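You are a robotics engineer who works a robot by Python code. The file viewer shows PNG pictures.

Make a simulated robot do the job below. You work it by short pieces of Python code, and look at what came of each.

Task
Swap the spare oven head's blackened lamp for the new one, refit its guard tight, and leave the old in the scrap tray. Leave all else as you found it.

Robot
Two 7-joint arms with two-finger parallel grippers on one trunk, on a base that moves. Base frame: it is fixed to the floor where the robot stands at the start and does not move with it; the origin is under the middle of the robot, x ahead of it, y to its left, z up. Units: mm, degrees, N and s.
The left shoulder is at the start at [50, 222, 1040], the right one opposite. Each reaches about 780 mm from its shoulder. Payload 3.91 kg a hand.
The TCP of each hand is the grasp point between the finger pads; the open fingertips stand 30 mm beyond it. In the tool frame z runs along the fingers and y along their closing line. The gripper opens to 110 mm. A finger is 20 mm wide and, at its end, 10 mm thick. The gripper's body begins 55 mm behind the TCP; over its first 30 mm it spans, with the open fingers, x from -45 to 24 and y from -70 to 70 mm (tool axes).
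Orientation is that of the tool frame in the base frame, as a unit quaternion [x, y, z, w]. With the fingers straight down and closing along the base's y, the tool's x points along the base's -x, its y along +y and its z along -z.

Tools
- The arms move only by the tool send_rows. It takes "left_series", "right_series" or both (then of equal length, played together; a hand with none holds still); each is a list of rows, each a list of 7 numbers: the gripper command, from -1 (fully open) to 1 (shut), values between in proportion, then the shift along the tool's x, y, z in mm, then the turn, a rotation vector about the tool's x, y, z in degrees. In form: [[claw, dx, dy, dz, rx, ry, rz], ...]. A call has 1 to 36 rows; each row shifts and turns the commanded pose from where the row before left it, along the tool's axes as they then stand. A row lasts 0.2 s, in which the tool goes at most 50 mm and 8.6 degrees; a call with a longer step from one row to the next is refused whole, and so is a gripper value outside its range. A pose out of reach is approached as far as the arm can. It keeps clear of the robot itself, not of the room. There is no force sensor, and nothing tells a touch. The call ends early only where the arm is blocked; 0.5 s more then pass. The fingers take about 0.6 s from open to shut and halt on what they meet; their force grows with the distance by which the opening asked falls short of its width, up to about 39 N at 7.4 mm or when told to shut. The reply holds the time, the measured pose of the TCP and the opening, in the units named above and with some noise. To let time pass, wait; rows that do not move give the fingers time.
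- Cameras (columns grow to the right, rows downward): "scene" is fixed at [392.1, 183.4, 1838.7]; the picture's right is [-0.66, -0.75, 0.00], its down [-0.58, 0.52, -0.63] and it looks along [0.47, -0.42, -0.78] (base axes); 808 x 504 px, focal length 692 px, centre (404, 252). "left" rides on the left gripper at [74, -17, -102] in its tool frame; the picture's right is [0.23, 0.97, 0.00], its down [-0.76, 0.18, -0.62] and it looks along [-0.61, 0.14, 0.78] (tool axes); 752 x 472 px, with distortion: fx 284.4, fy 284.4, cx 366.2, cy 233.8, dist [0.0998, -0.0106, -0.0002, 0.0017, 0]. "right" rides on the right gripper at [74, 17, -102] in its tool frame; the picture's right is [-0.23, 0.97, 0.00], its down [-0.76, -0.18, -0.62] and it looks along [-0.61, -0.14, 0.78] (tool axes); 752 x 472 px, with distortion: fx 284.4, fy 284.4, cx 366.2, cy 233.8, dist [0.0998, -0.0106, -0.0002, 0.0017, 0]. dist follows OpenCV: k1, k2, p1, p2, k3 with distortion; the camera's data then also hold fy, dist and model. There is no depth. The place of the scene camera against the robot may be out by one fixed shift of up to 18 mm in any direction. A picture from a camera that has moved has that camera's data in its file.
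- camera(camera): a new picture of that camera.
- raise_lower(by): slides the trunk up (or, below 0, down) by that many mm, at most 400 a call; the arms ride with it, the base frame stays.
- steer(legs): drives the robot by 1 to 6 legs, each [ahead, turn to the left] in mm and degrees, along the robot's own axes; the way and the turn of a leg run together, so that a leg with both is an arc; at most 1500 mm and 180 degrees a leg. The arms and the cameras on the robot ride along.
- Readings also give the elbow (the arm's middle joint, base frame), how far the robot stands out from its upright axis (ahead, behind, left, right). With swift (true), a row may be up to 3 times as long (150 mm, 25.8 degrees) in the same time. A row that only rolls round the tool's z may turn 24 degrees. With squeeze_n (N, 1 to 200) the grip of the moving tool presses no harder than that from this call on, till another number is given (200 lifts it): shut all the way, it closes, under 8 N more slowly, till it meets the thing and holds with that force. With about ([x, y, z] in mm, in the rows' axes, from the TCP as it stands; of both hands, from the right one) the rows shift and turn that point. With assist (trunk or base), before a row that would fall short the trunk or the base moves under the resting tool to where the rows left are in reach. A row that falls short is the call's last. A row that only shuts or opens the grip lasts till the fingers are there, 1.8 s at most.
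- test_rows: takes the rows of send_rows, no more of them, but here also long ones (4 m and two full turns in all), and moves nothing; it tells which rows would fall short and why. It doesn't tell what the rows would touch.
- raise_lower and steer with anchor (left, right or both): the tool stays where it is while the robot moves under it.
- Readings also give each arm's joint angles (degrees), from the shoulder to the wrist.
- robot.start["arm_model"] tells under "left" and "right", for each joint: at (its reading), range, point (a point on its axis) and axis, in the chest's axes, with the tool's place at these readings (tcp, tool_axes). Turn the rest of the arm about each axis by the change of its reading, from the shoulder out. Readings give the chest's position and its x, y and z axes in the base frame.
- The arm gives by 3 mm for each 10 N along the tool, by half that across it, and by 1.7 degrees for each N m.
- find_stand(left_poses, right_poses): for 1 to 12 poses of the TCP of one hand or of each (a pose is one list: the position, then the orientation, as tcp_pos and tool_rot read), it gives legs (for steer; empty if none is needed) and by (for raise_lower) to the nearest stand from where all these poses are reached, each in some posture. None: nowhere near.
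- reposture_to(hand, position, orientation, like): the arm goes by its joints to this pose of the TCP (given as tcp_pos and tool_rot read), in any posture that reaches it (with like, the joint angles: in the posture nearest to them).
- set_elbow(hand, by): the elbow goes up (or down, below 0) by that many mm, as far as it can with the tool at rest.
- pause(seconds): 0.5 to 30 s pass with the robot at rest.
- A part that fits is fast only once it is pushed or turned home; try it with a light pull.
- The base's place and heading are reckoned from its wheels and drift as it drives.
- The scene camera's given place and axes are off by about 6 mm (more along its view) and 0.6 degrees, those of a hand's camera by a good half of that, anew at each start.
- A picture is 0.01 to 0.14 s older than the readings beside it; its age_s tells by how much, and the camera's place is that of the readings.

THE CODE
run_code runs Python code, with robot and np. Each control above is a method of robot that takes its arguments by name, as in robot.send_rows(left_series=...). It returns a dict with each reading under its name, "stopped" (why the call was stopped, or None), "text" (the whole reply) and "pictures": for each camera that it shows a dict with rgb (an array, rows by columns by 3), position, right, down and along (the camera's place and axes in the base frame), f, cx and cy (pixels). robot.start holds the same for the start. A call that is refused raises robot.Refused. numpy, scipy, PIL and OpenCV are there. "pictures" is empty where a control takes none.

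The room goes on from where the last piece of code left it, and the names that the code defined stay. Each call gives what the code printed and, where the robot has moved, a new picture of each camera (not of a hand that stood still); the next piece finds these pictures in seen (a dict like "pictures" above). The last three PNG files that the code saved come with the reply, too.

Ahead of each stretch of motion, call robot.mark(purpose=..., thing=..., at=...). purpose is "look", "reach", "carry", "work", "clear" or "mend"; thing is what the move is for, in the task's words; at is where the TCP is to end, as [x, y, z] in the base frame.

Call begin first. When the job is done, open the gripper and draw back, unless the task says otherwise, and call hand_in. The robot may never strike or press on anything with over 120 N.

Request:
begin()

```text
The code runs in /workdir/runs/start0.
time: 0.0
left_tcp_pos: [399.4, 50.9, 1244.5]
left_tool_rot: [-0.002, 1.0, -0.001, 0.002]
left_width: 109.9
left_joint angles: [150.6, 1.3, -121.4, 46.4, -28.4, 115.2, -138.2]
left_elbow: [204.6, 212.5, 1294.6]
right_tcp_pos: [412.6, -376.1, 1179.9]
right_tool_rot: [0.001, 1.0, 0.0, 0.001]
right_width: 110.1
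right_joint angles: [-19.5, 142.2, 31.8, 65.4, -44.9, 109.2, -172.5]
right_elbow: [148.6, -395.3, 1260.4]
trunk travel left (down, up): [-282.0, 200.0]
robot x, y, heading: [-1.3, 0.9, -0.2]
stands out: [459.0, 293.0, 293.0, 467.0]
chest position: [0.4, -0.7, 1040.1]
chest axes: [[1.0, 0.0, 0.0], [0.0, 1.0, 0.0], [0.0, 0.0, 1.0]]
at 0 s; pictures: scene, right, left
```

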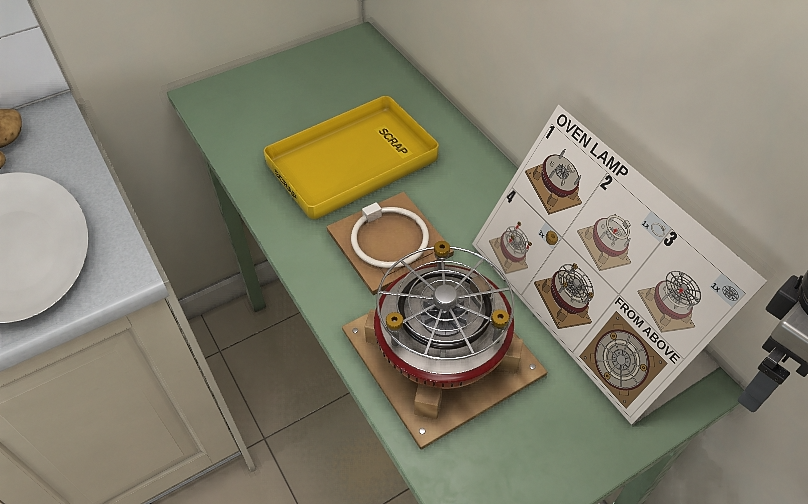

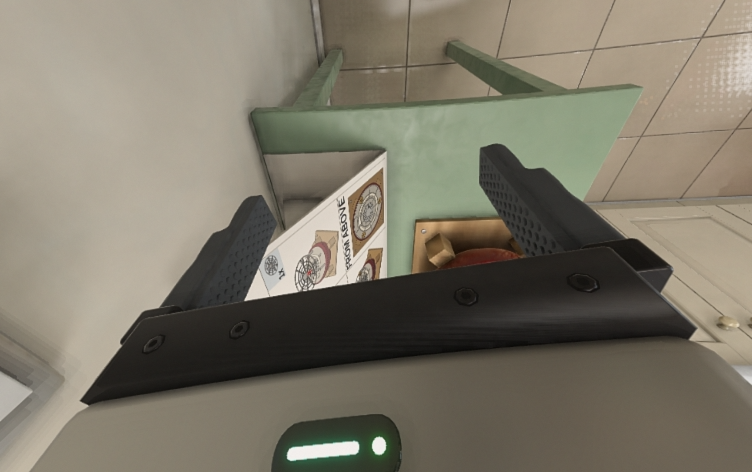

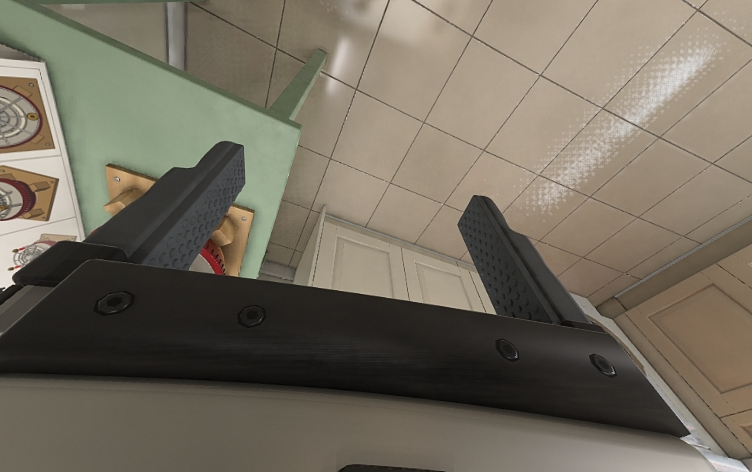

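```python
from PIL import Image
import cv2
print(robot.start.keys())
p=robot.start['pictures']
for k,v in p.items():
    print(k,{a:b for a,b in v.items() if a!='rgb'})
print(robot.start['arm_model'])
def crop(im,box,s,name):
    I=Image.fromarray(im).crop(box)
    I=I.resize((int(I.width*s),int(I.height*s)),Image.BICUBIC); I.save(name)
im=p['scene']['rgb']
crop(im,(465,95,775,430),4,'a.png')
crop(im,(320,180,560,455),5,'b.png')
```

```text
dict_keys(['stopped', 'text', 'time', 'left_tcp_pos', 'left_tool_rot', 'left_width', 'left_joint angles', 'left_elbow', 'right_tcp_pos', 'right_tool_rot', 'right_width', 'right_joint angles', 'right_elbow', 'trunk travel left (down, up)', 'robot x, y, heading', 'stands out', 'chest position', 'chest axes', 'pictures', 'arm_model'])
scene {'position': array([ 392.1,  183.4, 1838.7]), 'right': array([-0.6642, -0.7475,  0.    ]), 'down': array([-0.5807,  0.516 , -0.6297]), 'along': array([ 0.4707, -0.4182, -0.7769]), 'f': 692.4, 'cx': 404.0, 'cy': 252.0, 'age_s': 0.119}
right {'position': array([ 339.1, -358.4, 1282.3]), 'right': array([2.280e-01, 9.736e-01, 5.000e-04]), 'down': array([ 0.7604, -0.1783,  0.6246]), 'along': array([ 0.6083, -0.1421, -0.7809]), 'f': 284.4, 'cx': 366.2, 'cy': 233.8, 'fy': 284.4, 'dist': array([ 0.0998, -0.0106, -0.0002,  0.0017,  0.    ]), 'model': 'radial', 'age_s': 0.049}
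left {'position': array([ 327.4,   33.3, 1345.1]), 'right': array([-0.2282,  0.9736, -0.0015]), 'down': array([0.7595, 0.1791, 0.6254]), 'along': array([ 0.6092,  0.1416, -0.7803]), 'f': 284.4, 'cx': 366.2, 'cy': 233.8, 'fy': 284.4, 'dist': array([ 0.0998, -0.0106, -0.0002,  0.0017,  0.    ]), 'model': 'radial', 'age_s': 0.016}
{'left': {'at': [150.64, 1.34, -121.42, 46.44, -28.38, 115.16, -138.17], 'range': [[-66.0, 170.0], [-23.0, 147.0], [-147.0, 147.0], [2.0, 144.0], [-164.0, 164.0], [-115.0, 115.0], [-172.0, 172.0]], 'point': [[50.0, 157.8, 0.0], [50.0, 222.2, 0.0], [93.8, 224.3, 77.8], [205.2, 212.1, 254.5], [268.0, 168.7, 309.9], [400.0, 50.8, 393.7], [400.1, 50.7, 338.7]], 'axis': [[0.0, -1.0, 0.0], [-0.8716, 0.0, 0.4903], [-0.4902, -0.0234, -0.8713], [0.7378, 0.5211, -0.429], [-0.6741, 0.6022, -0.4278], [0.6659, 0.746, 0.0007], [-0.0026, 0.0014, 1.0]], 'slides': [False, False, False, False, False, False, False], 'tcp': [400.5, 50.6, 203.7], 'tool_axes': [[-1.0, -0.0013, -0.0026], [-0.0013, 1.0, -0.0014], [0.0026, -0.0014, -1.0]]}, 'right': {'at': [-19.48, 142.19, 31.85, 65.43, -44.92, 109.16, -172.46], 'range': [[-66.0, 170.0], [-23.0, 147.0], [-147.0, 147.0], [2.0, 144.0], [-164.0, 164.0], [-115.0, 115.0], [-172.0, 172.0]], 'point': [[50.0, -157.8, 0.0], [50.0, -222.2, 0.0], [73.5, -277.0, 66.5], [146.6, -396.3, 222.1], [230.1, -399.5, 265.8], [413.4, -375.2, 330.3], [413.5, -375.1, 275.3]], 'axis': [[0.0, -1.0, 0.0], [-0.9427, 0.0, 0.3335], [0.2635, -0.613, 0.7448], [-0.3238, 0.6711, 0.6669], [0.936, 0.1242, 0.3294], [-0.1317, 0.9913, 0.0002], [0.0012, 0.0004, -1.0]], 'slides': [False, False, False, False, False, False, False], 'tcp': [413.6, -375.1, 140.3], 'tool_axes': [[-1.0, -0.0004, -0.0012], [-0.0004, 1.0, 0.0004], [0.0012, 0.0004, -1.0]]}}
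at 0 s; pictures: a.png, b.png
```

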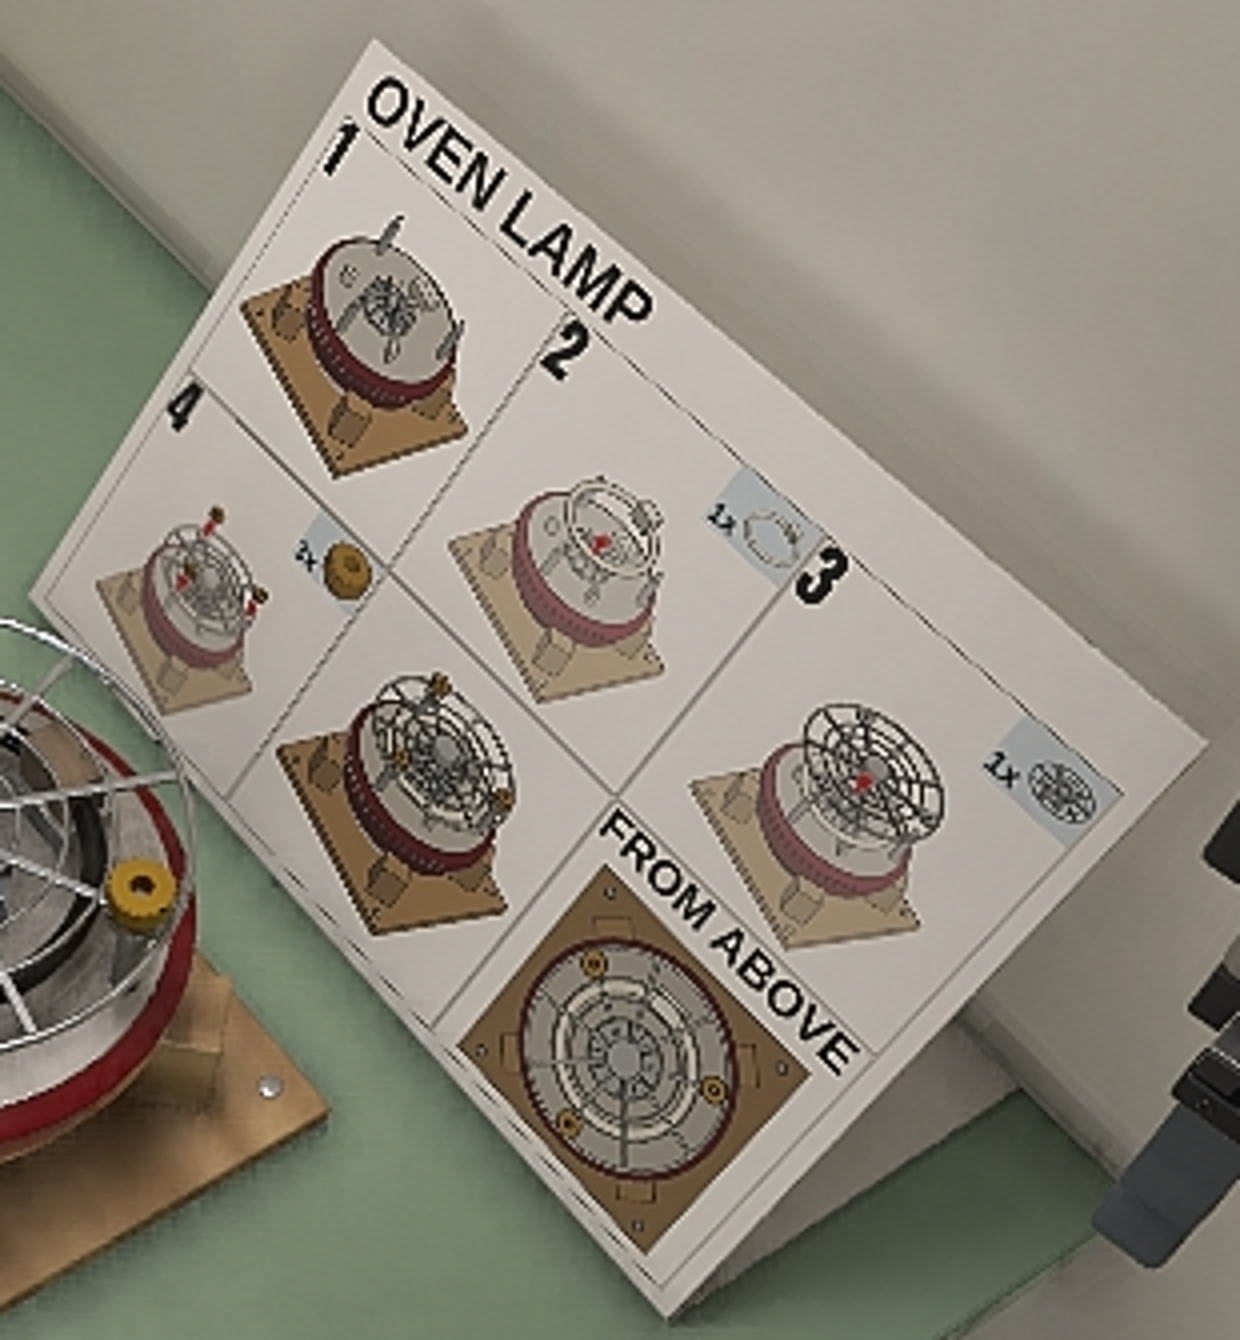

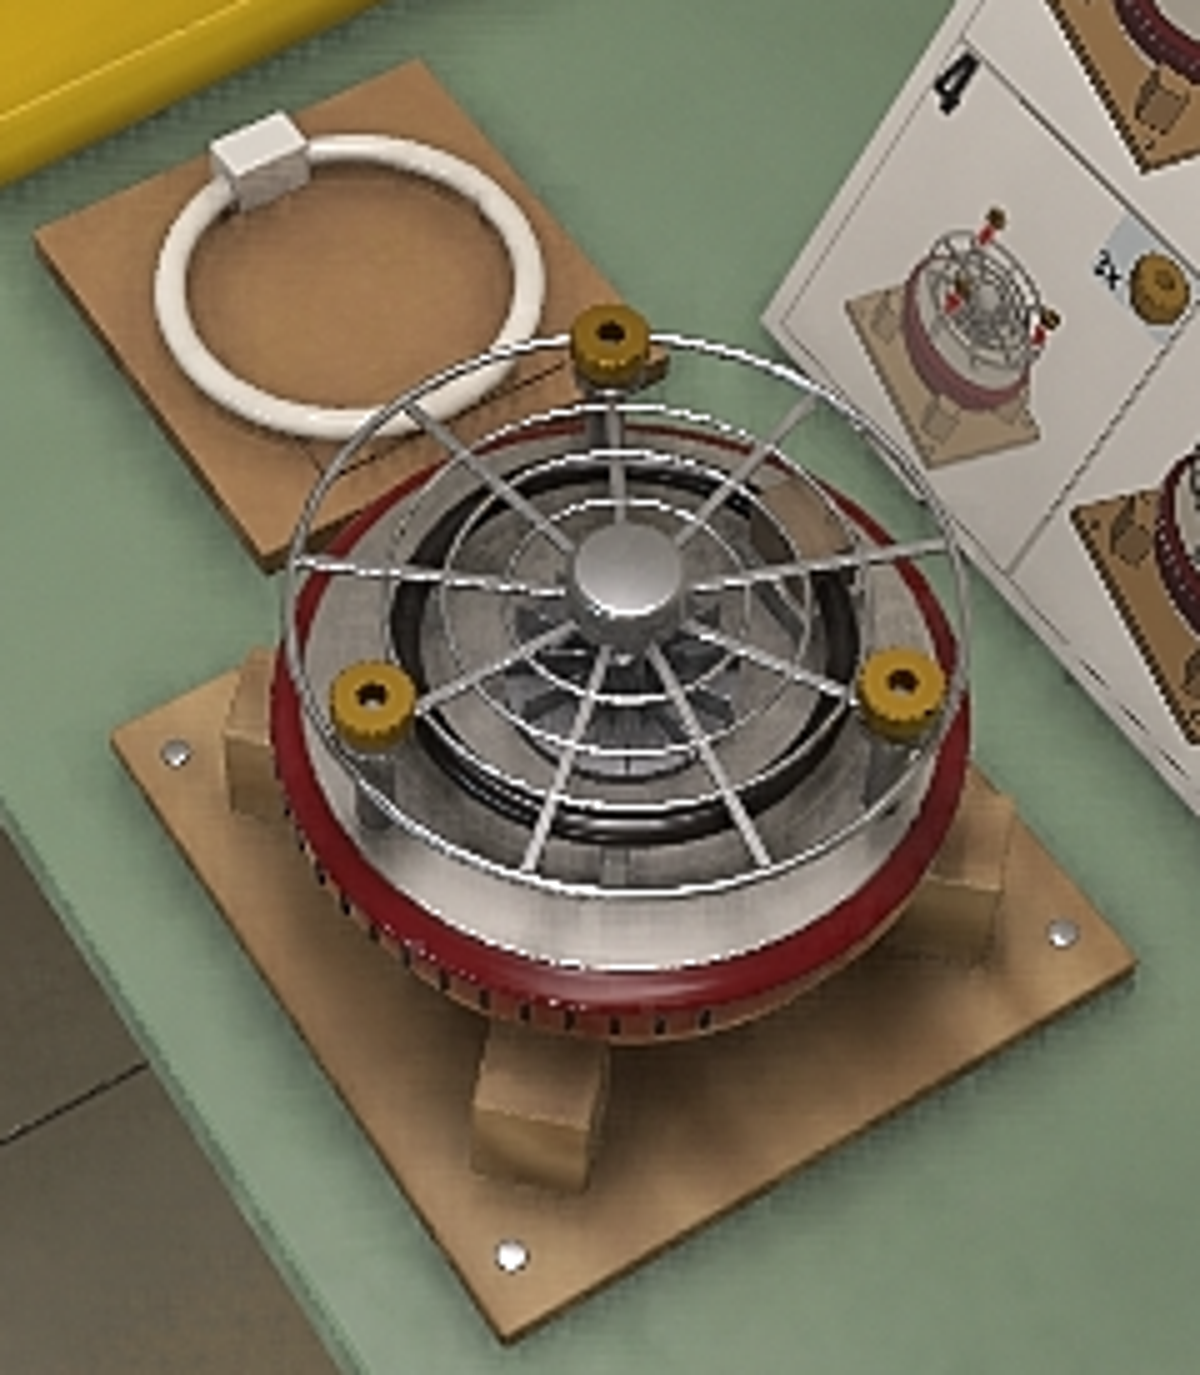

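```python
from scipy.spatial.transform import Rotation as R
np.set_printoptions(precision=2,suppress=True)
def ray(c,u,v):
    if 'dist' in c:
        K=np.array([[c['f'],0,c['cx']],[0,c['fy'],c['cy']],[0,0,1]])
        x,y=cv2.undistortPointsIter(np.array([[[u,v]]],float),K,np.array(c['dist']),None,None,(3,100,1e-9))[0,0]
    else:
        x,y=(u-c['cx'])/c['f'],(v-c['cy'])/c['f']
    d=np.array(c['along'])+x*np.array(c['right'])+y*np.array(c['down'])
    return np.array(c['position'],float),d/np.linalg.norm(d)
def atz(c,u,v,z):
    o,d=ray(c,u,v); return o+d*(z-o[2])/d[2]
def proj(c,P):
    P=np.atleast_2d(P)-c['position']
    x=P@c['right']/(P@c['along']); y=P@c['down']/(P@c['along'])
    if 'dist' in c:
        k1,k2,p1,p2,k3=c['dist']; r2=x*x+y*y; g=1+k1*r2+k2*r2*r2
        x,y=x*g+2*p1*x*y+p2*(r2+2*x*x), y*g+p1*(r2+2*y*y)+2*p2*x*y
    return np.squeeze(np.c_[c['cx']+c['f']*x,c['cy']+c['f']*y])
def tri(obs):
    A=np.zeros((3,3));b=np.zeros(3)
    rs=[ray(*o) for o in obs]
    for o,d in rs:
        M=np.eye(3)-np.outer(d,d);A+=M;b+=M@o
    X=np.linalg.solve(A,b)
    return X,[float(np.linalg.norm(np.cross(X-o,d))) for o,d in rs]
def avg(cam,n=8):
    cs=[robot.camera(camera=cam)['pictures'][cam] for i in range(n)]
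    c=dict(cs[-1]); c['rgb']=np.clip(np.mean([x['rgb'].astype(float) for x in cs],0)+.5,0,255).astype(np.uint8)
    for k in('position','right','down','along'): c[k]=np.mean([x[k] for x in cs],0)
    return c
from PIL import ImageDraw
def crop(im,box,s,name,pts=None,grid=None):
    if isinstance(im,dict): im=im['rgb']
    I=Image.fromarray(im).crop(box)
    I=I.resize((int(I.width*s),int(I.height*s)),Image.BICUBIC)
    D=ImageDraw.Draw(I)
    if grid:
        for u in range((box[0]//grid+1)*grid,box[2],grid):
            x=(u+.5-box[0])*s; D.line([x,0,x,8],fill=(0,255,255)); D.text((x+2,8),str(u),fill=(0,255,255))
        for v in range((box[1]//grid+1)*grid,box[3],grid):
            y=(v+.5-box[1])*s; D.line([0,y,8,y],fill=(0,255,255)); D.text((10,y-5),str(v),fill=(0,255,255))
    if pts is not None:
        for u,v in np.atleast_2d(pts):
            x=(u+.5-box[0])*s;y=(v+.5-box[1])*s; D.ellipse([x-1.5,y-1.5,x+1.5,y+1.5],fill=(0,255,0))
    I.save(name)
S0=avg('scene');L0=avg('left');R0=avg('right')
crop(R0,(230,90,560,300),4,'a.png',grid=20)
crop(L0,(0,40,320,300),4,'b.png',grid=20)
crop(S0,(370,230,525,390),8,'c.png',grid=10)
print(robot.camera(camera='scene')['time'])
```

```text
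Traceback (most recent call last):
  File "code2", line 52, in <module>
    print(robot.camera(camera='scene')['time'])
          ~~~~~~~~~~~~~~~~~~~~~~~~~~~~^^^^^^^^
KeyError: 'time'
at 0 s; pictures: a.png, b.png, c.png
```

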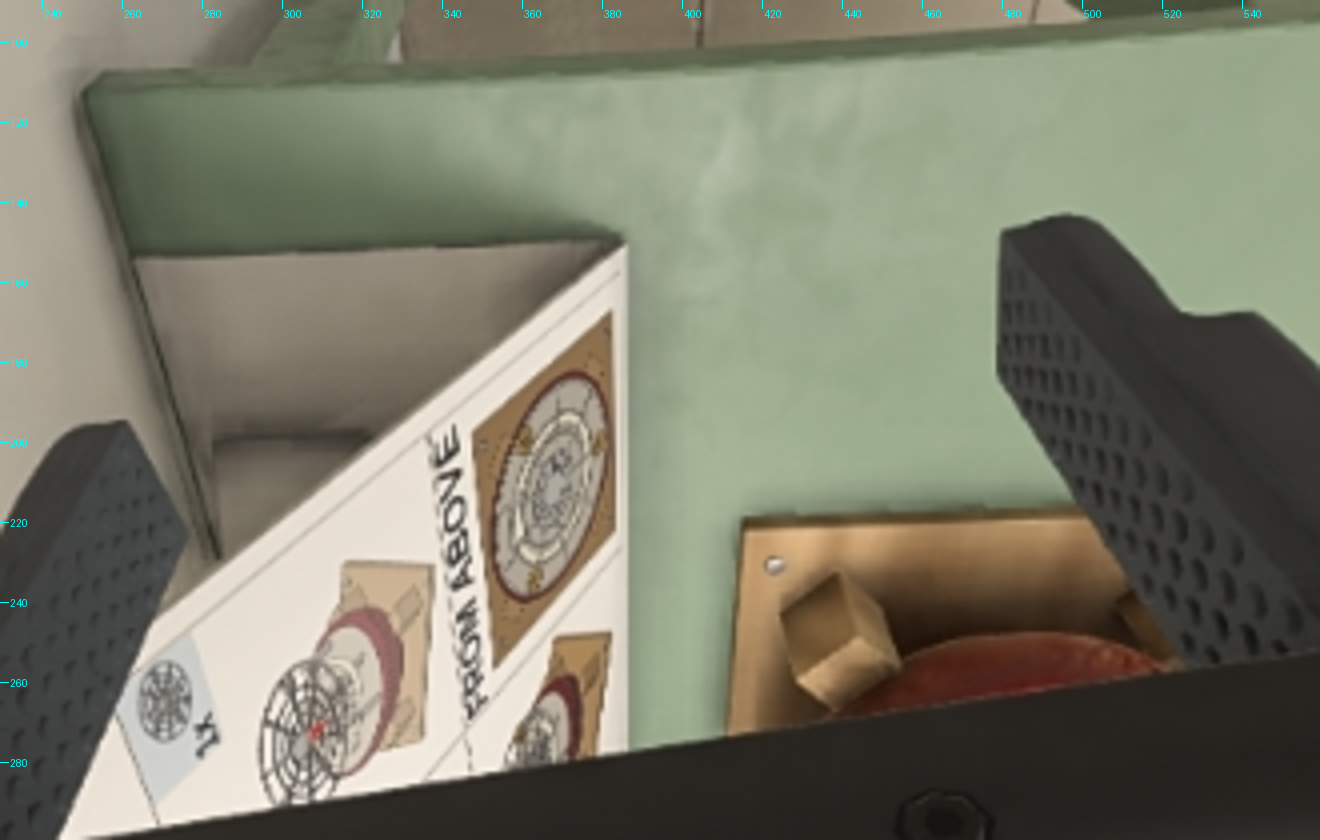

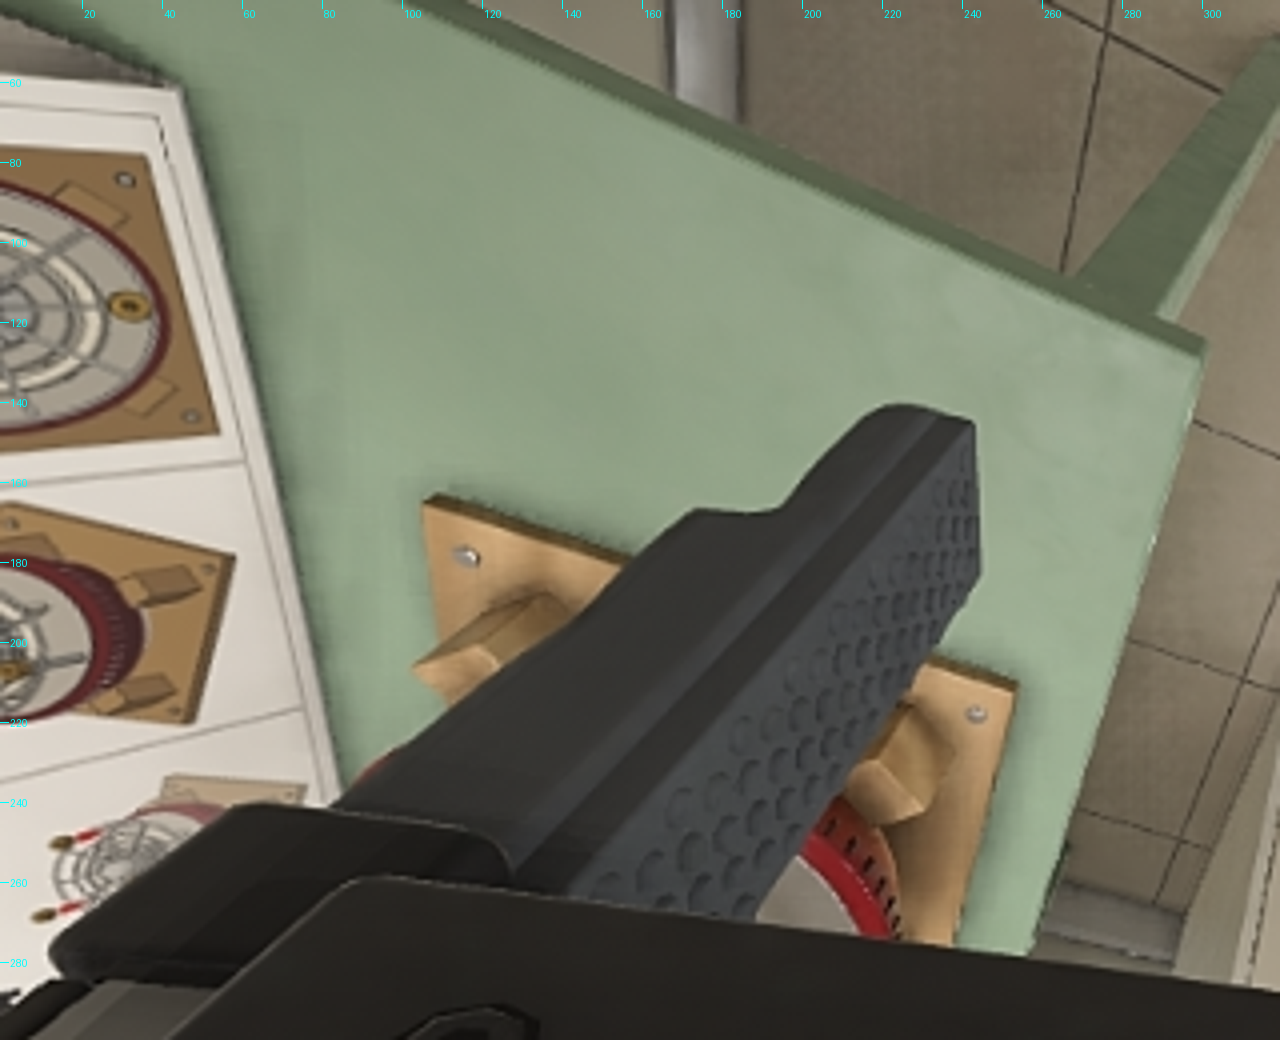

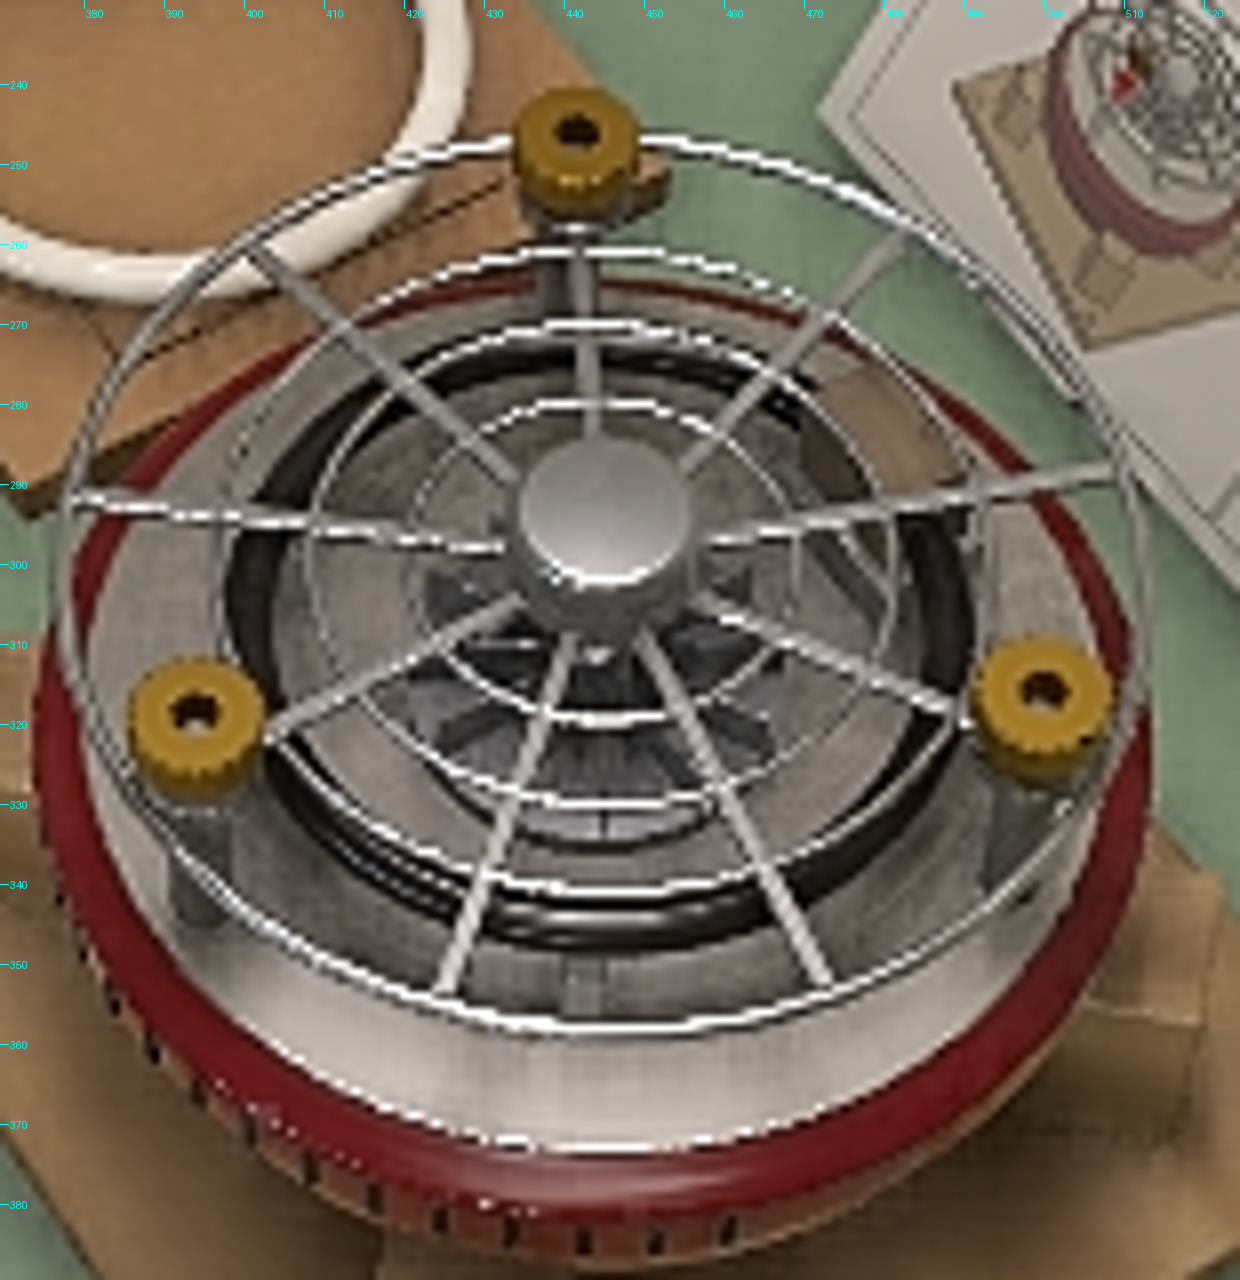

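```python
print(tri([(R0,423,230.75),(L0,116,178.5)]))
print(tri([(S0,531.9,365.9),(R0,423,230.75),(L0,116,178.5)]))
print(tri([(S0,531.9,365.9),(R0,423,230.75)]))
print(tri([(S0,421.7,430.3),(L0,243.5,217.75)]))
print('card',tri([(R0,386.3,151),(L0,44.5,61.5)]),tri([(R0,386.3,151),(L0,44.5,61.5),(S0,631.5,424)]))
print('table corner',tri([(R0,642,87),(L0,300.5,128)]))
```

```text
(array([ 671.39, -331.06,  878.  ]), [0.6786605137297043, 0.6786605137297902])
(array([ 668.8 , -330.27,  880.  ]), [1.7222531585375385, 0.9127892838752629, 1.830684109961661])
(array([ 667.77, -330.65,  880.09]), [0.9816132026828643, 0.9816132026829435])
(array([ 700.04, -124.84,  888.05]), [0.04350297121982661, 0.04350297121980937])
card (array([ 509.91, -367.95,  872.48]), [1.6875901337158334, 1.6875901337156027]) (array([ 506.75, -367.21,  876.58]), [3.08607275562215, 2.593815761185859, 3.43421082650996])
table corner (array([516.86, -37.76, 852.99]), [2.2227171767016203, 2.222717176701688])
at 0 s; pictures: none, as the robot has not moved
```

```python
for n,(u,v,z) in dict(s1=(531.9,365.9,881),s2=(421.7,430.3,881),s3=(354.7,329.9,881),
  t1=(168,92,870),t2=(366,21,870),t3=(741,396,870),t4=(420,503,870),tnear=(722,368,870),
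  card1=(631.5,424,872),card2=(472,243,872),
  lb1=(327,227,878),lb2=(403,191.5,878),lb3=(372,290,878),lb4=(453,251,878),lampc=(389.5,237,890),plug=(371.5,208.5,910),
  tr1=(264,151,905),tr2=(387,95,905),tr3=(439,145,905),tr4=(310,210,905)).items():
    print(n,atz(S0,u,v,z))
for z in (980,1000,1020,1040,1060):
    N=[atz(S0,*q,z) for q in[(441.4,245.8),(393.8,318.4),(500,315.7)]]
    print(z,N,np.mean(N,0),[np.linalg.norm(N[i]-N[i-1]) for i in range(3)],atz(S0,445,293,z))
for z in (1050,1100,1150): print(atz(S0,558.5,104.5,z),atz(S0,767,280,z))
```

```text
s1 [ 666.73 -329.33  881.  ]
s2 [ 702.32 -127.08  881.  ]
s3 [ 903.47 -163.33  881.  ]
t1 [1667.48 -250.26  870.  ]
t2 [1589.93 -755.4   870.  ]
t3 [ 420.54 -536.52  870.  ]
t4 [628.06 -56.01 870.  ]
tnear [ 467.15 -557.68  870.  ]
card1 [ 504.18 -371.38  872.  ]
card2 [ 911.49 -443.26  872.  ]
lb1 [1112.51 -267.17  878.  ]
lb2 [1087.33 -431.72  878.  ]
lb3 [ 947.98 -237.29  878.  ]
lb4 [ 917.69 -400.76  878.  ]
lampc [1010.09 -330.84  890.  ]
plug [1070.18 -339.97  910.  ]
tr1 [1332.15 -283.18  905.  ]
tr2 [1303.07 -577.63  905.  ]
tr3 [1115.97 -552.64  905.  ]
tr4 [1145.55 -256.49  905.  ]
980 [array([ 882.01, -332.31,  980.  ]), array([ 827.76, -183.45,  980.  ]), array([ 726.58, -304.53,  980.  ])] [ 812.12 -273.43  980.  ] [np.float64(157.88834896769382), np.float64(158.43391282018888), np.float64(157.7865146102618)] [ 810.79 -272.12  980.  ]
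1000 [array([ 870.6, -320.3, 1000. ]), array([ 817.61, -174.91, 1000.  ]), array([ 718.79, -293.17, 1000.  ])] [ 802.33 -262.79 1000.  ] [np.float64(154.21096806708383), np.float64(154.74382518026363), np.float64(154.1115055358409)] [ 801.04 -261.51 1000.  ]
1020 [array([ 859.19, -308.29, 1020.  ]), array([ 807.47, -166.36, 1020.  ]), array([ 711. , -281.8, 1020. ])] [ 792.55 -252.15 1020.  ] [np.float64(150.5335871664736), np.float64(151.05373754033837), np.float64(150.43649646142003)] [ 791.28 -250.9  1020.  ]
1040 [array([ 847.78, -296.28, 1040.  ]), array([ 797.32, -157.82, 1040.  ]), array([ 703.21, -270.44, 1040.  ])] [ 782.77 -241.51 1040.  ] [np.float64(146.85620626586342), np.float64(147.3636499004132), np.float64(146.76148738699902)] [ 781.53 -240.29 1040.  ]
1060 [array([ 836.37, -284.26, 1060.  ]), array([ 787.17, -149.28, 1060.  ]), array([ 695.42, -259.07, 1060.  ])] [ 772.99 -230.87 1060.  ] [np.float64(143.1788253652536), np.float64(143.67356226048804), np.float64(143.08647831257824)] [ 771.78 -229.68 1060.  ]
[ 939.61 -669.3  1050.  ] [ 489.42 -592.38 1050.  ]
[ 904.9  -615.25 1100.  ] [ 483.25 -543.2  1100.  ]
[ 870.19 -561.19 1150.  ] [ 477.08 -494.02 1150.  ]
at 0 s; pictures: none, as the robot has not moved
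```

```python
print('cab foot',atz(S0,253,471,0),atz(S0,243,456,0), atz(S0,130,503,100))
print('counter',atz(S0,165,286,900),atz(S0,0,362,900),atz(S0,70,92,900))
print('left', atz(L0,325,207,0),atz(L0,330,217,0),atz(L0,475,266,0),atz(L0,590,300,0),atz(L0,752,219,0),atz(L0,610,312,0))
print('legs',atz(L0,322,50,0),atz(S0,257,310,0),atz(R0,452,42,0),atz(R0,337,50,0))
print('right',atz(R0,590,203,0),atz(R0,752,195,0))
Image.fromarray(L0['rgb']).resize((1504,944),Image.BICUBIC).save('a.png')
Image.fromarray(R0['rgb']).resize((1504,944),Image.BICUBIC).save('b.png')
Image.fromarray(S0['rgb']).resize((1616,1008),Image.BICUBIC).save('c.png')
```

```text
cab foot [1205.67   10.13    0.  ] [1259.56    6.95    0.  ] [1296.82  295.24  100.  ]
counter [1172.34   26.71  900.  ] [1212.04  290.36  900.  ] [1767.74  -79.54  900.  ]
left [1242.66    7.69    0.  ] [1304.4    45.27    0.  ] [1477.34 1031.53    0.  ] [1595.33 1921.78    0.  ] [ 825.01 2196.21    0.  ] [1675.79 2132.18    0.  ]
legs [ 524.21 -100.3     0.  ] [1640.   -295.93    0.  ] [539.22 -85.09  -0.  ] [ 462.06 -498.75    0.  ]
right [1402.14  554.27    0.  ] [1523.44 1213.62    0.  ]
at 0 s; pictures: a.png, b.png, c.png
```

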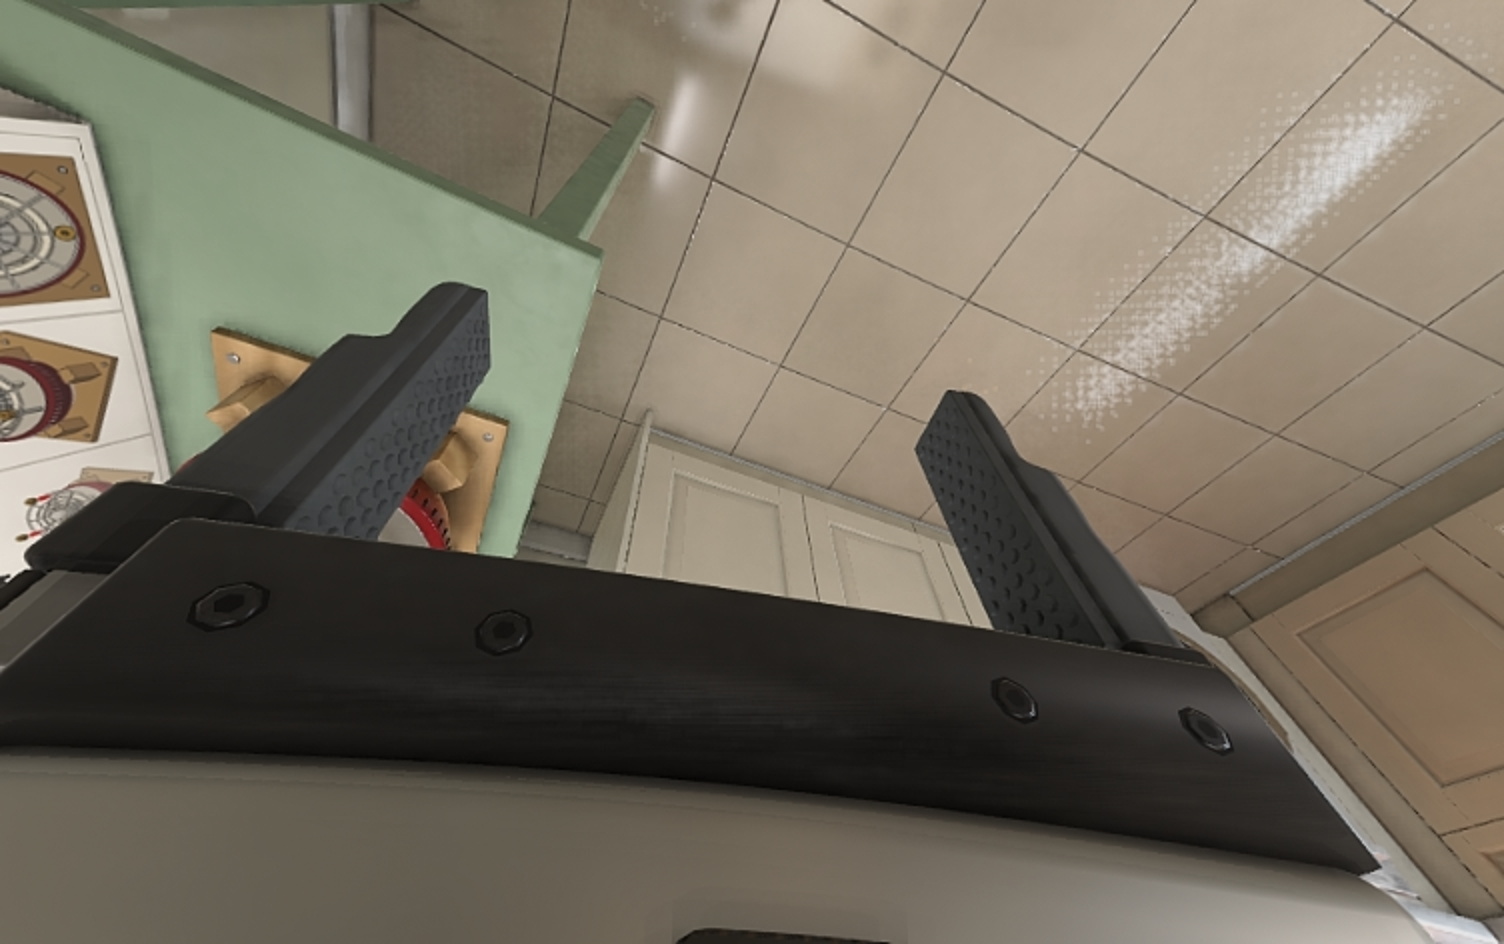

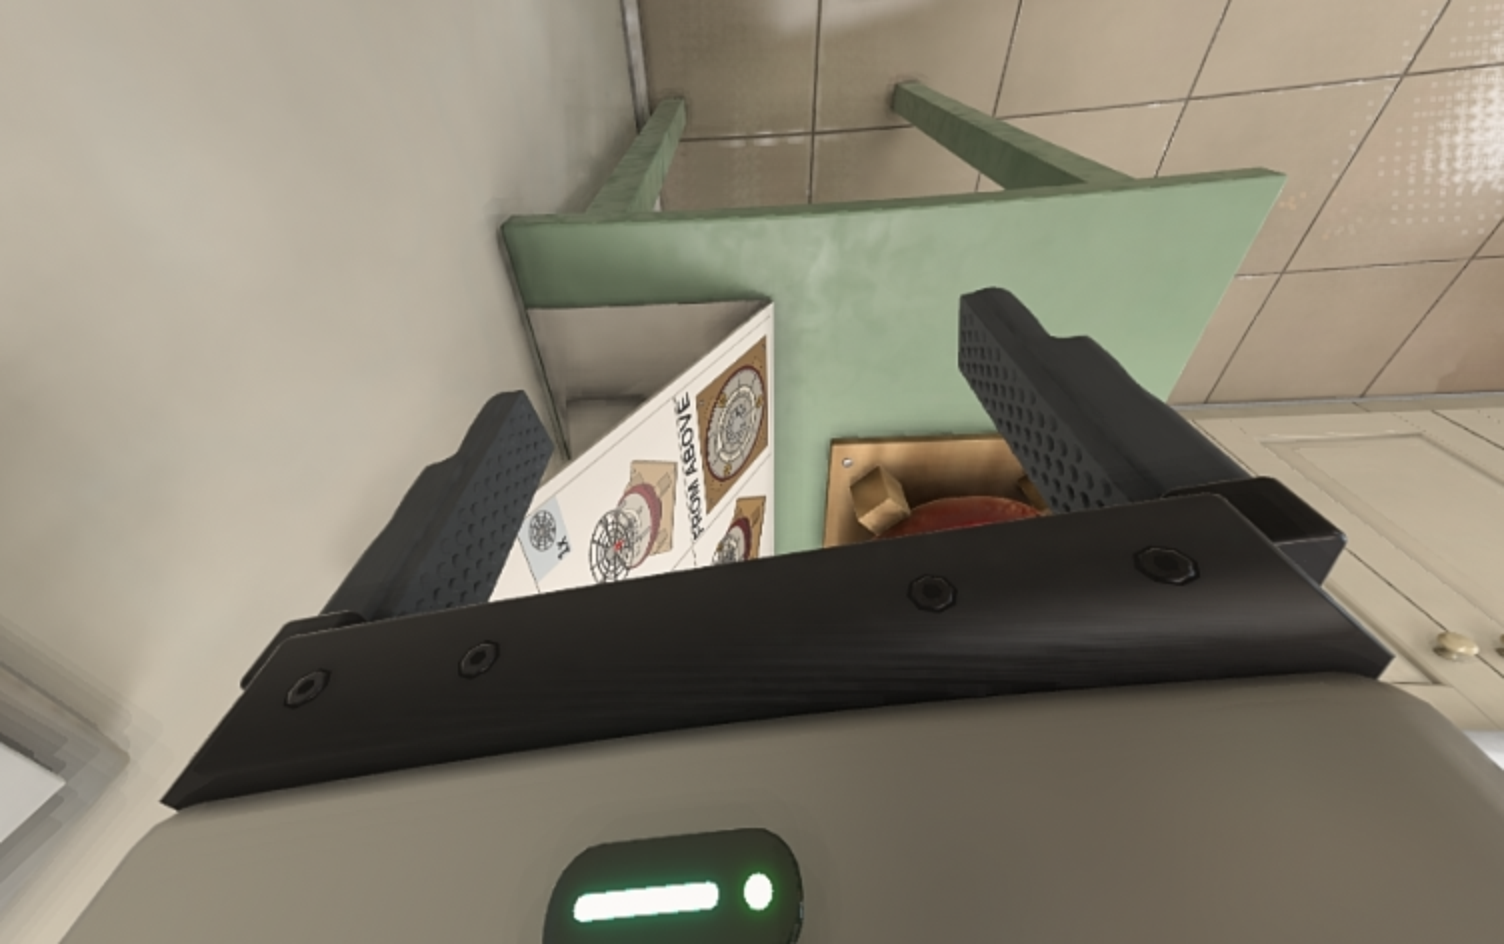

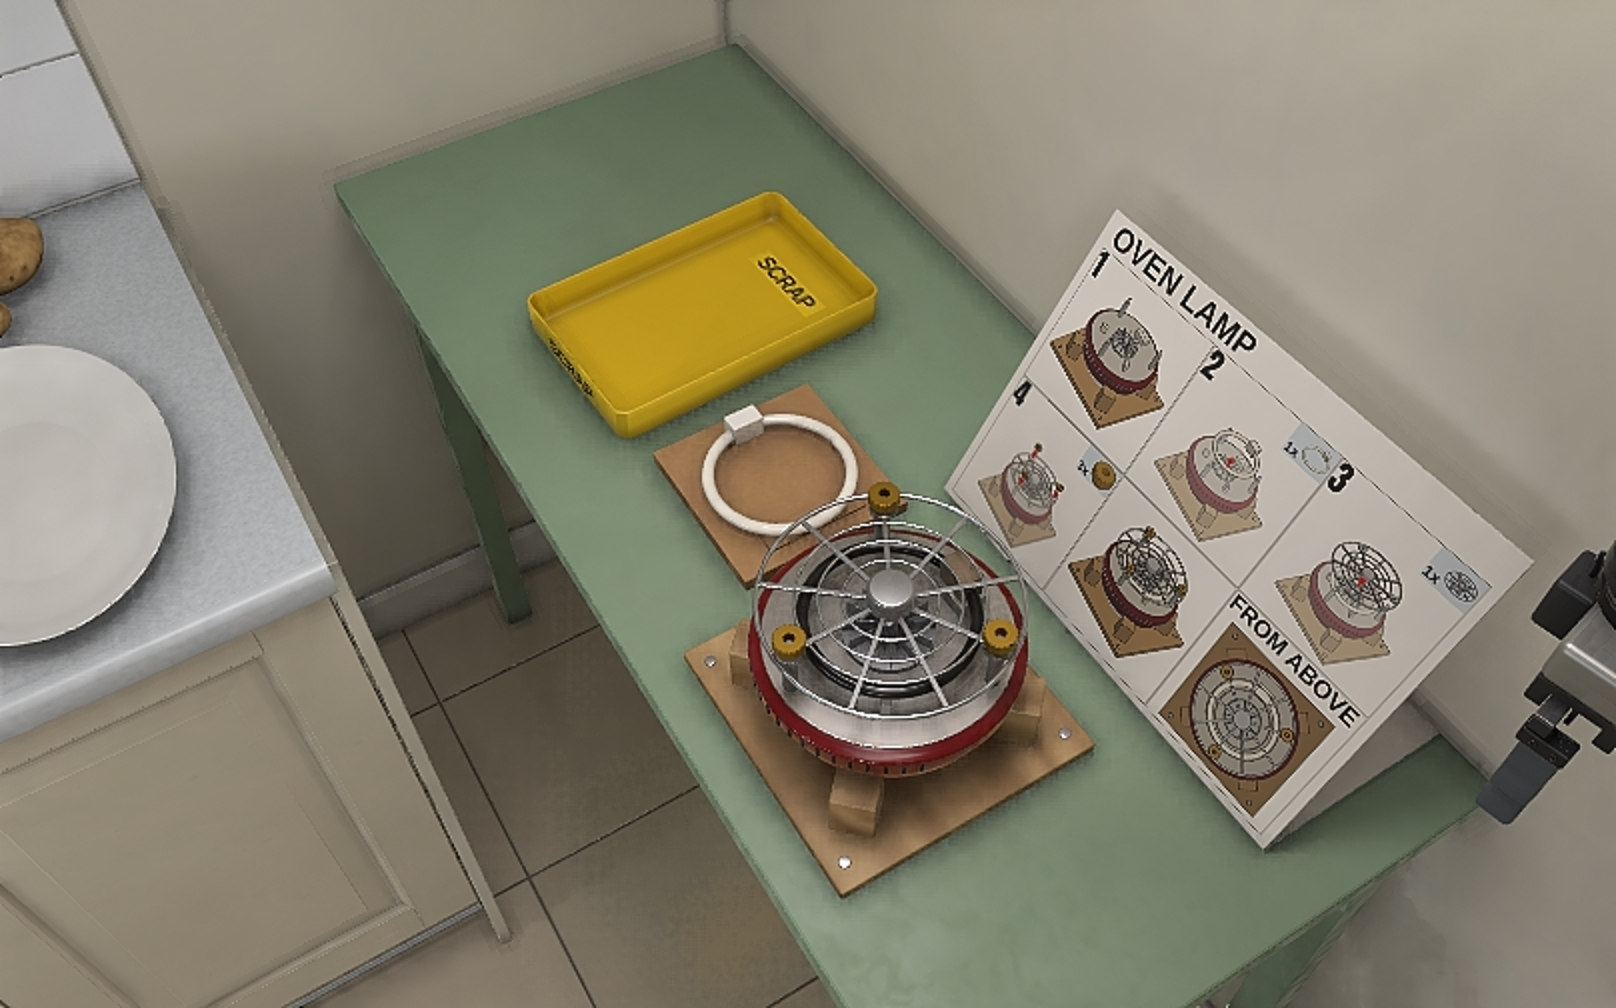

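```python
from scipy.optimize import least_squares
AM=robot.start['arm_model']
def fk(h,q):
    m=AM[h]; Rm=np.eye(3); t=np.zeros(3); pts=[]
    for a0,p,ax,qi in zip(m['at'],m['point'],m['axis'],q):
        p=np.array(p);ax=np.array(ax)/np.linalg.norm(ax)
        pts.append(Rm@p+t)
        Ri=R.from_rotvec(ax*np.radians(qi-a0)).as_matrix()
        t=t+Rm@(p-Ri@p); Rm=Rm@Ri
    return Rm@np.array(m['tcp'])+t, Rm@np.array(m['tool_axes']).T, pts
def down(yaw):  # yaw 0: tool x along -x, y along +y
    return (R.from_euler('z',yaw,degrees=True)*R.from_quat([0,1,0,0]))
def ik(h,P,Rt,q0,w=0.01):
    rg=np.array(AM[h]['range'])
    def f(q):
        p,M,_=fk(h,q)
        return np.r_[p-P,R.from_matrix(M@Rt.as_matrix().T).as_rotvec()*300,w*(q-q0)]
    s=least_squares(f,np.clip(q0,rg[:,0]+.1,rg[:,1]-.1),bounds=(rg[:,0],rg[:,1]))
    return s.x,np.linalg.norm(s.fun[:6])
ROOM=R.from_euler('z',-10,degrees=True)
def uv(P): return ROOM.inv().apply(P)
def xy(U): return ROOM.apply(U)
st=np.array([780,340,0]); 
def chest(U,hz): return R.from_euler('z',90,degrees=True).apply(np.array(U)-st)-[0,0,hz]
for hz in (1140,1200):
  print(hz)
  for n,U in dict(N1=(891,-147,1050),N2=(817,-19,1050),N3=(743,-147,1050),old=(835,-175,1010),new=(1113,-149,920),tray=(1220,-150,920),park=(1000,-10,900)).items():
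    q,e=ik('left',chest(U,hz),down(0),np.array(AM['left']['at']))
    q2,e2=ik('left',chest(U,hz),down(0),np.array([60,60,-60,60,60,80,0.]))
    print(n,q.round(),round(e,1),'|',q2.round(),round(e2,1),fk('left',q2)[2][3].round())
  q,e=ik('right',chest((816,-106,1050),hz),down(0),np.array(AM['right']['at']));print(q.round(),e)
print(uv(atz(S0,478,285,1000)),uv(atz(S0,478,285,985)))
```

```text
1140
N1 [ 131.   16. -134.   84.  -45.   71. -136.] 0.0 | [ 111.   27. -102.   84.  109.  -90.   56.] 0.0 [308. 338.  94.]
N2 [ 144.   10. -130.  109.  -39.   60. -116.] 0.0 | [ 125.   21. -108.  109.  120.  -77.   79.] 0.0 [287. 311. 157.]
N3 [ 125.   -7. -130.   64.  -37.   75. -130.] 0.0 | [107.   1. -96.  64. 107. -92.  62.] 0.0 [336. 209.  83.]
old [ 122.    6. -134.   72.  -44.   69. -136.] 0.0 | [ 104.   15. -100.   72.  104.  -88.   55.] 0.0 [335. 281.  65.]
new [ 122.   44. -147.   87.  -62.   61. -156.] 0.0 | [ 88.  57. -93.  87.  89. -85.  30.] 0.0 [231. 459.  -6.]
tray [ 116.   55. -139.   74.  -67.   69. -172.] 0.0 | [ 83.  63. -86.  74.  88. -87.  11.] 0.0 [204. 477. -17.]
park [ 127.   45. -146.  125.  -83.   53. -115.] 0.0 | [ 89.  60. -99. 125.  83. -82.  66.] 0.0 [214. 471.  -7.]
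[ -66.  147.   80.  108.  -71.   75. -107.] 122.38929682317004
1200
N1 [ 126.   16. -137.   87.  -49.   63. -134.] 0.0 | [ 106.   27. -105.   87.  104.  -83.   57.] 0.0 [315. 341.  69.]
N2 [ 139.    7. -134.  112.  -44.   50. -113.] 0.0 | [ 121.   19. -115.  112.  114.  -68.   82.] 0.0 [301. 302. 139.]
N3 [ 120.   -7. -132.   67.  -40.   67. -128.] 0.0 | [ 102.    2. -100.   67.  104.  -86.   64.] 0.0 [343. 212.  56.]
old [ 117.    5. -136.   73.  -47.   62. -134.] 0.0 | [  98.   15. -103.   73.  101.  -82.   56.] 0.0 [340. 282.  36.]
new [ 113.   42. -147.   84.  -64.   54. -156.] 0.0 | [ 82.  55. -96.  84.  87. -78.  30.] 0.0 [235. 455. -27.]
tray [ 105.   55. -135.   71.  -69.   63. -172.] 0.0 | [ 77.  61. -88.  71.  87. -79.  11.] 0.0 [208. 472. -35.]
park [ 114.   44. -144.  122.  -94.   50. -109.] 0.0 | [  80.   58. -102.  122.   74.  -76.   66.] 0.0 [219. 466. -34.]
[ -66.  147.   72.  110.  -73.   67. -107.] 127.04539445772431
[ 820.58 -168.82 1000.  ] [ 828.92 -176.29  985.  ]
at 0 s; pictures: none, as the robot has not moved
```

```python
robot.mark(purpose="reach",thing="spare oven head",at=[800,-195,1355])
r=robot.raise_lower(by=110); print(r['text'])
r=robot.steer(legs=[[130,50],[516,0],[585,-149.8],[55,0]]); print(r['text'])
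```

```text
time: 1.8
left_tcp_pos: [401.2, 50.7, 1353.1]
left_tool_rot: [-0.002, 1.0, -0.001, 0.001]
left_width: 109.9
left_joint angles: [150.6, 1.1, -121.3, 45.8, -28.5, 115.6, -138.3]
left_elbow: [206.6, 210.2, 1402.0]
right_tcp_pos: [412.9, -376.0, 1290.9]
right_tool_rot: [0.001, 1.0, 0.0, 0.001]
right_width: 110.1
right_joint angles: [-19.6, 142.3, 32.1, 65.0, -45.0, 109.5, -172.5]
right_elbow: [148.1, -396.0, 1369.2]
trunk travel left (down, up): [-392.0, 90.0]
robot x, y, heading: [-1.3, 0.9, -0.2]
stands out: [459.0, 293.0, 293.0, 467.0]
chest position: [0.4, -0.4, 1148.9]
chest axes: [[1.0, 0.0, -0.0002], [0.0, 1.0, 0.0001], [0.0002, -0.0001, 1.0]]
time: 14.0
left_tcp_pos: [807.6, -199.9, 1354.5]
left_tool_rot: [0.763, 0.646, -0.001, 0.0]
left_width: 109.9
left_joint angles: [150.5, 1.1, -121.1, 45.6, -28.7, 115.8, -138.3]
left_elbow: [997.6, -34.0, 1403.0]
right_tcp_pos: [386.0, -143.2, 1290.7]
right_tool_rot: [0.764, 0.645, -0.001, 0.0]
right_width: 110.1
right_joint angles: [-19.6, 142.3, 32.1, 64.8, -45.0, 109.6, -172.6]
right_elbow: [407.7, 122.8, 1370.5]
trunk travel left (down, up): [-390.0, 92.0]
robot x, y, heading: [828.8, 201.9, -99.6]
stands out: [459.0, 293.0, 293.0, 467.0]
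chest position: [823.9, 202.2, 1148.4]
chest axes: [[-0.1655, -0.9862, -0.0007], [0.9862, -0.1655, 0.0], [-0.0001, -0.0007, 1.0]]
cut short: leg 3
at 14 s; pictures: scene, right, left
```

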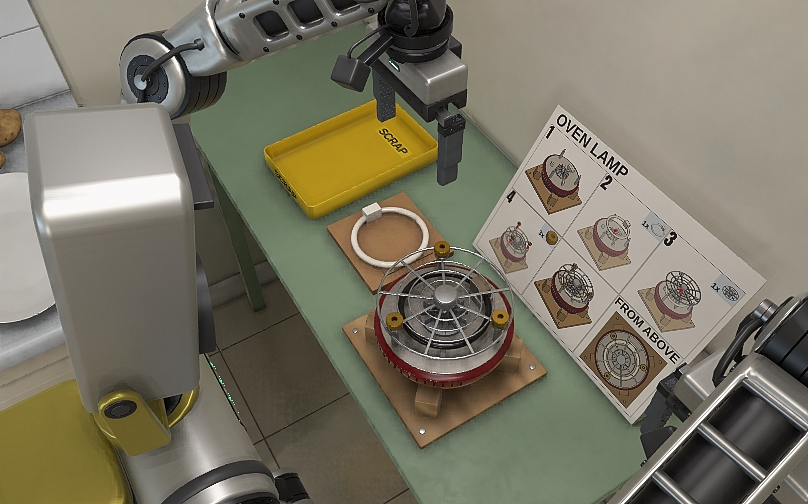

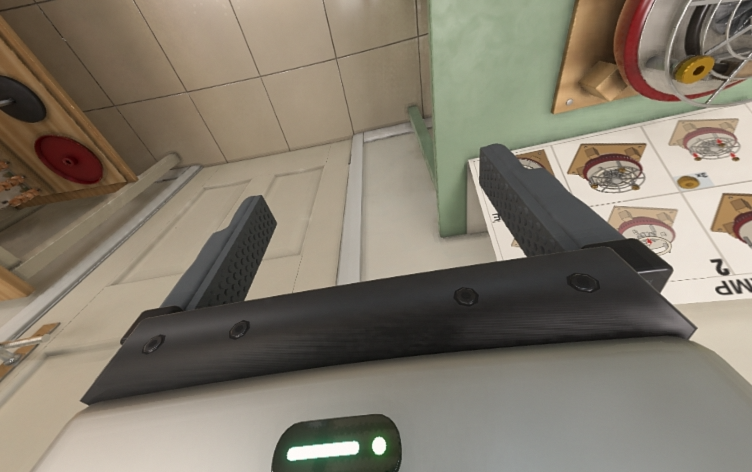

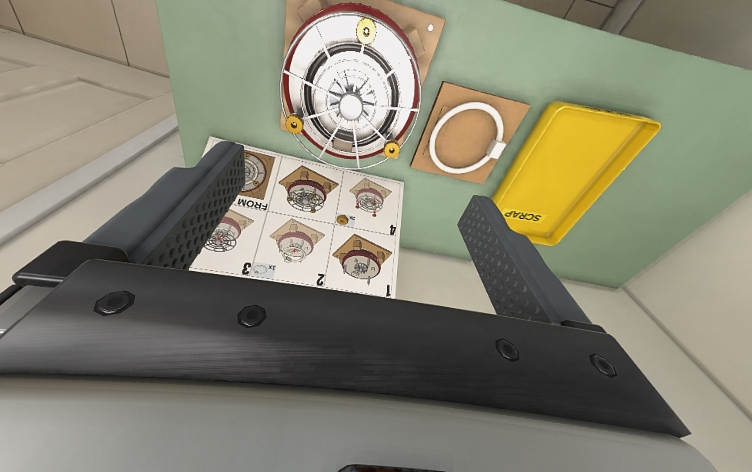

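```python
print(r['stopped'])
S1=avg('scene');L1=avg('left');R1=avg('right')
crop(L1,(270,0,540,200),5,'a.png',grid=10)
crop(R1,(540,0,752,260),5,'b.png',grid=10)
crop(L1,(190,140,410,300),6,'c.png',grid=10)
```

```text
None
at 14 s; pictures: a.png, b.png, c.png
```

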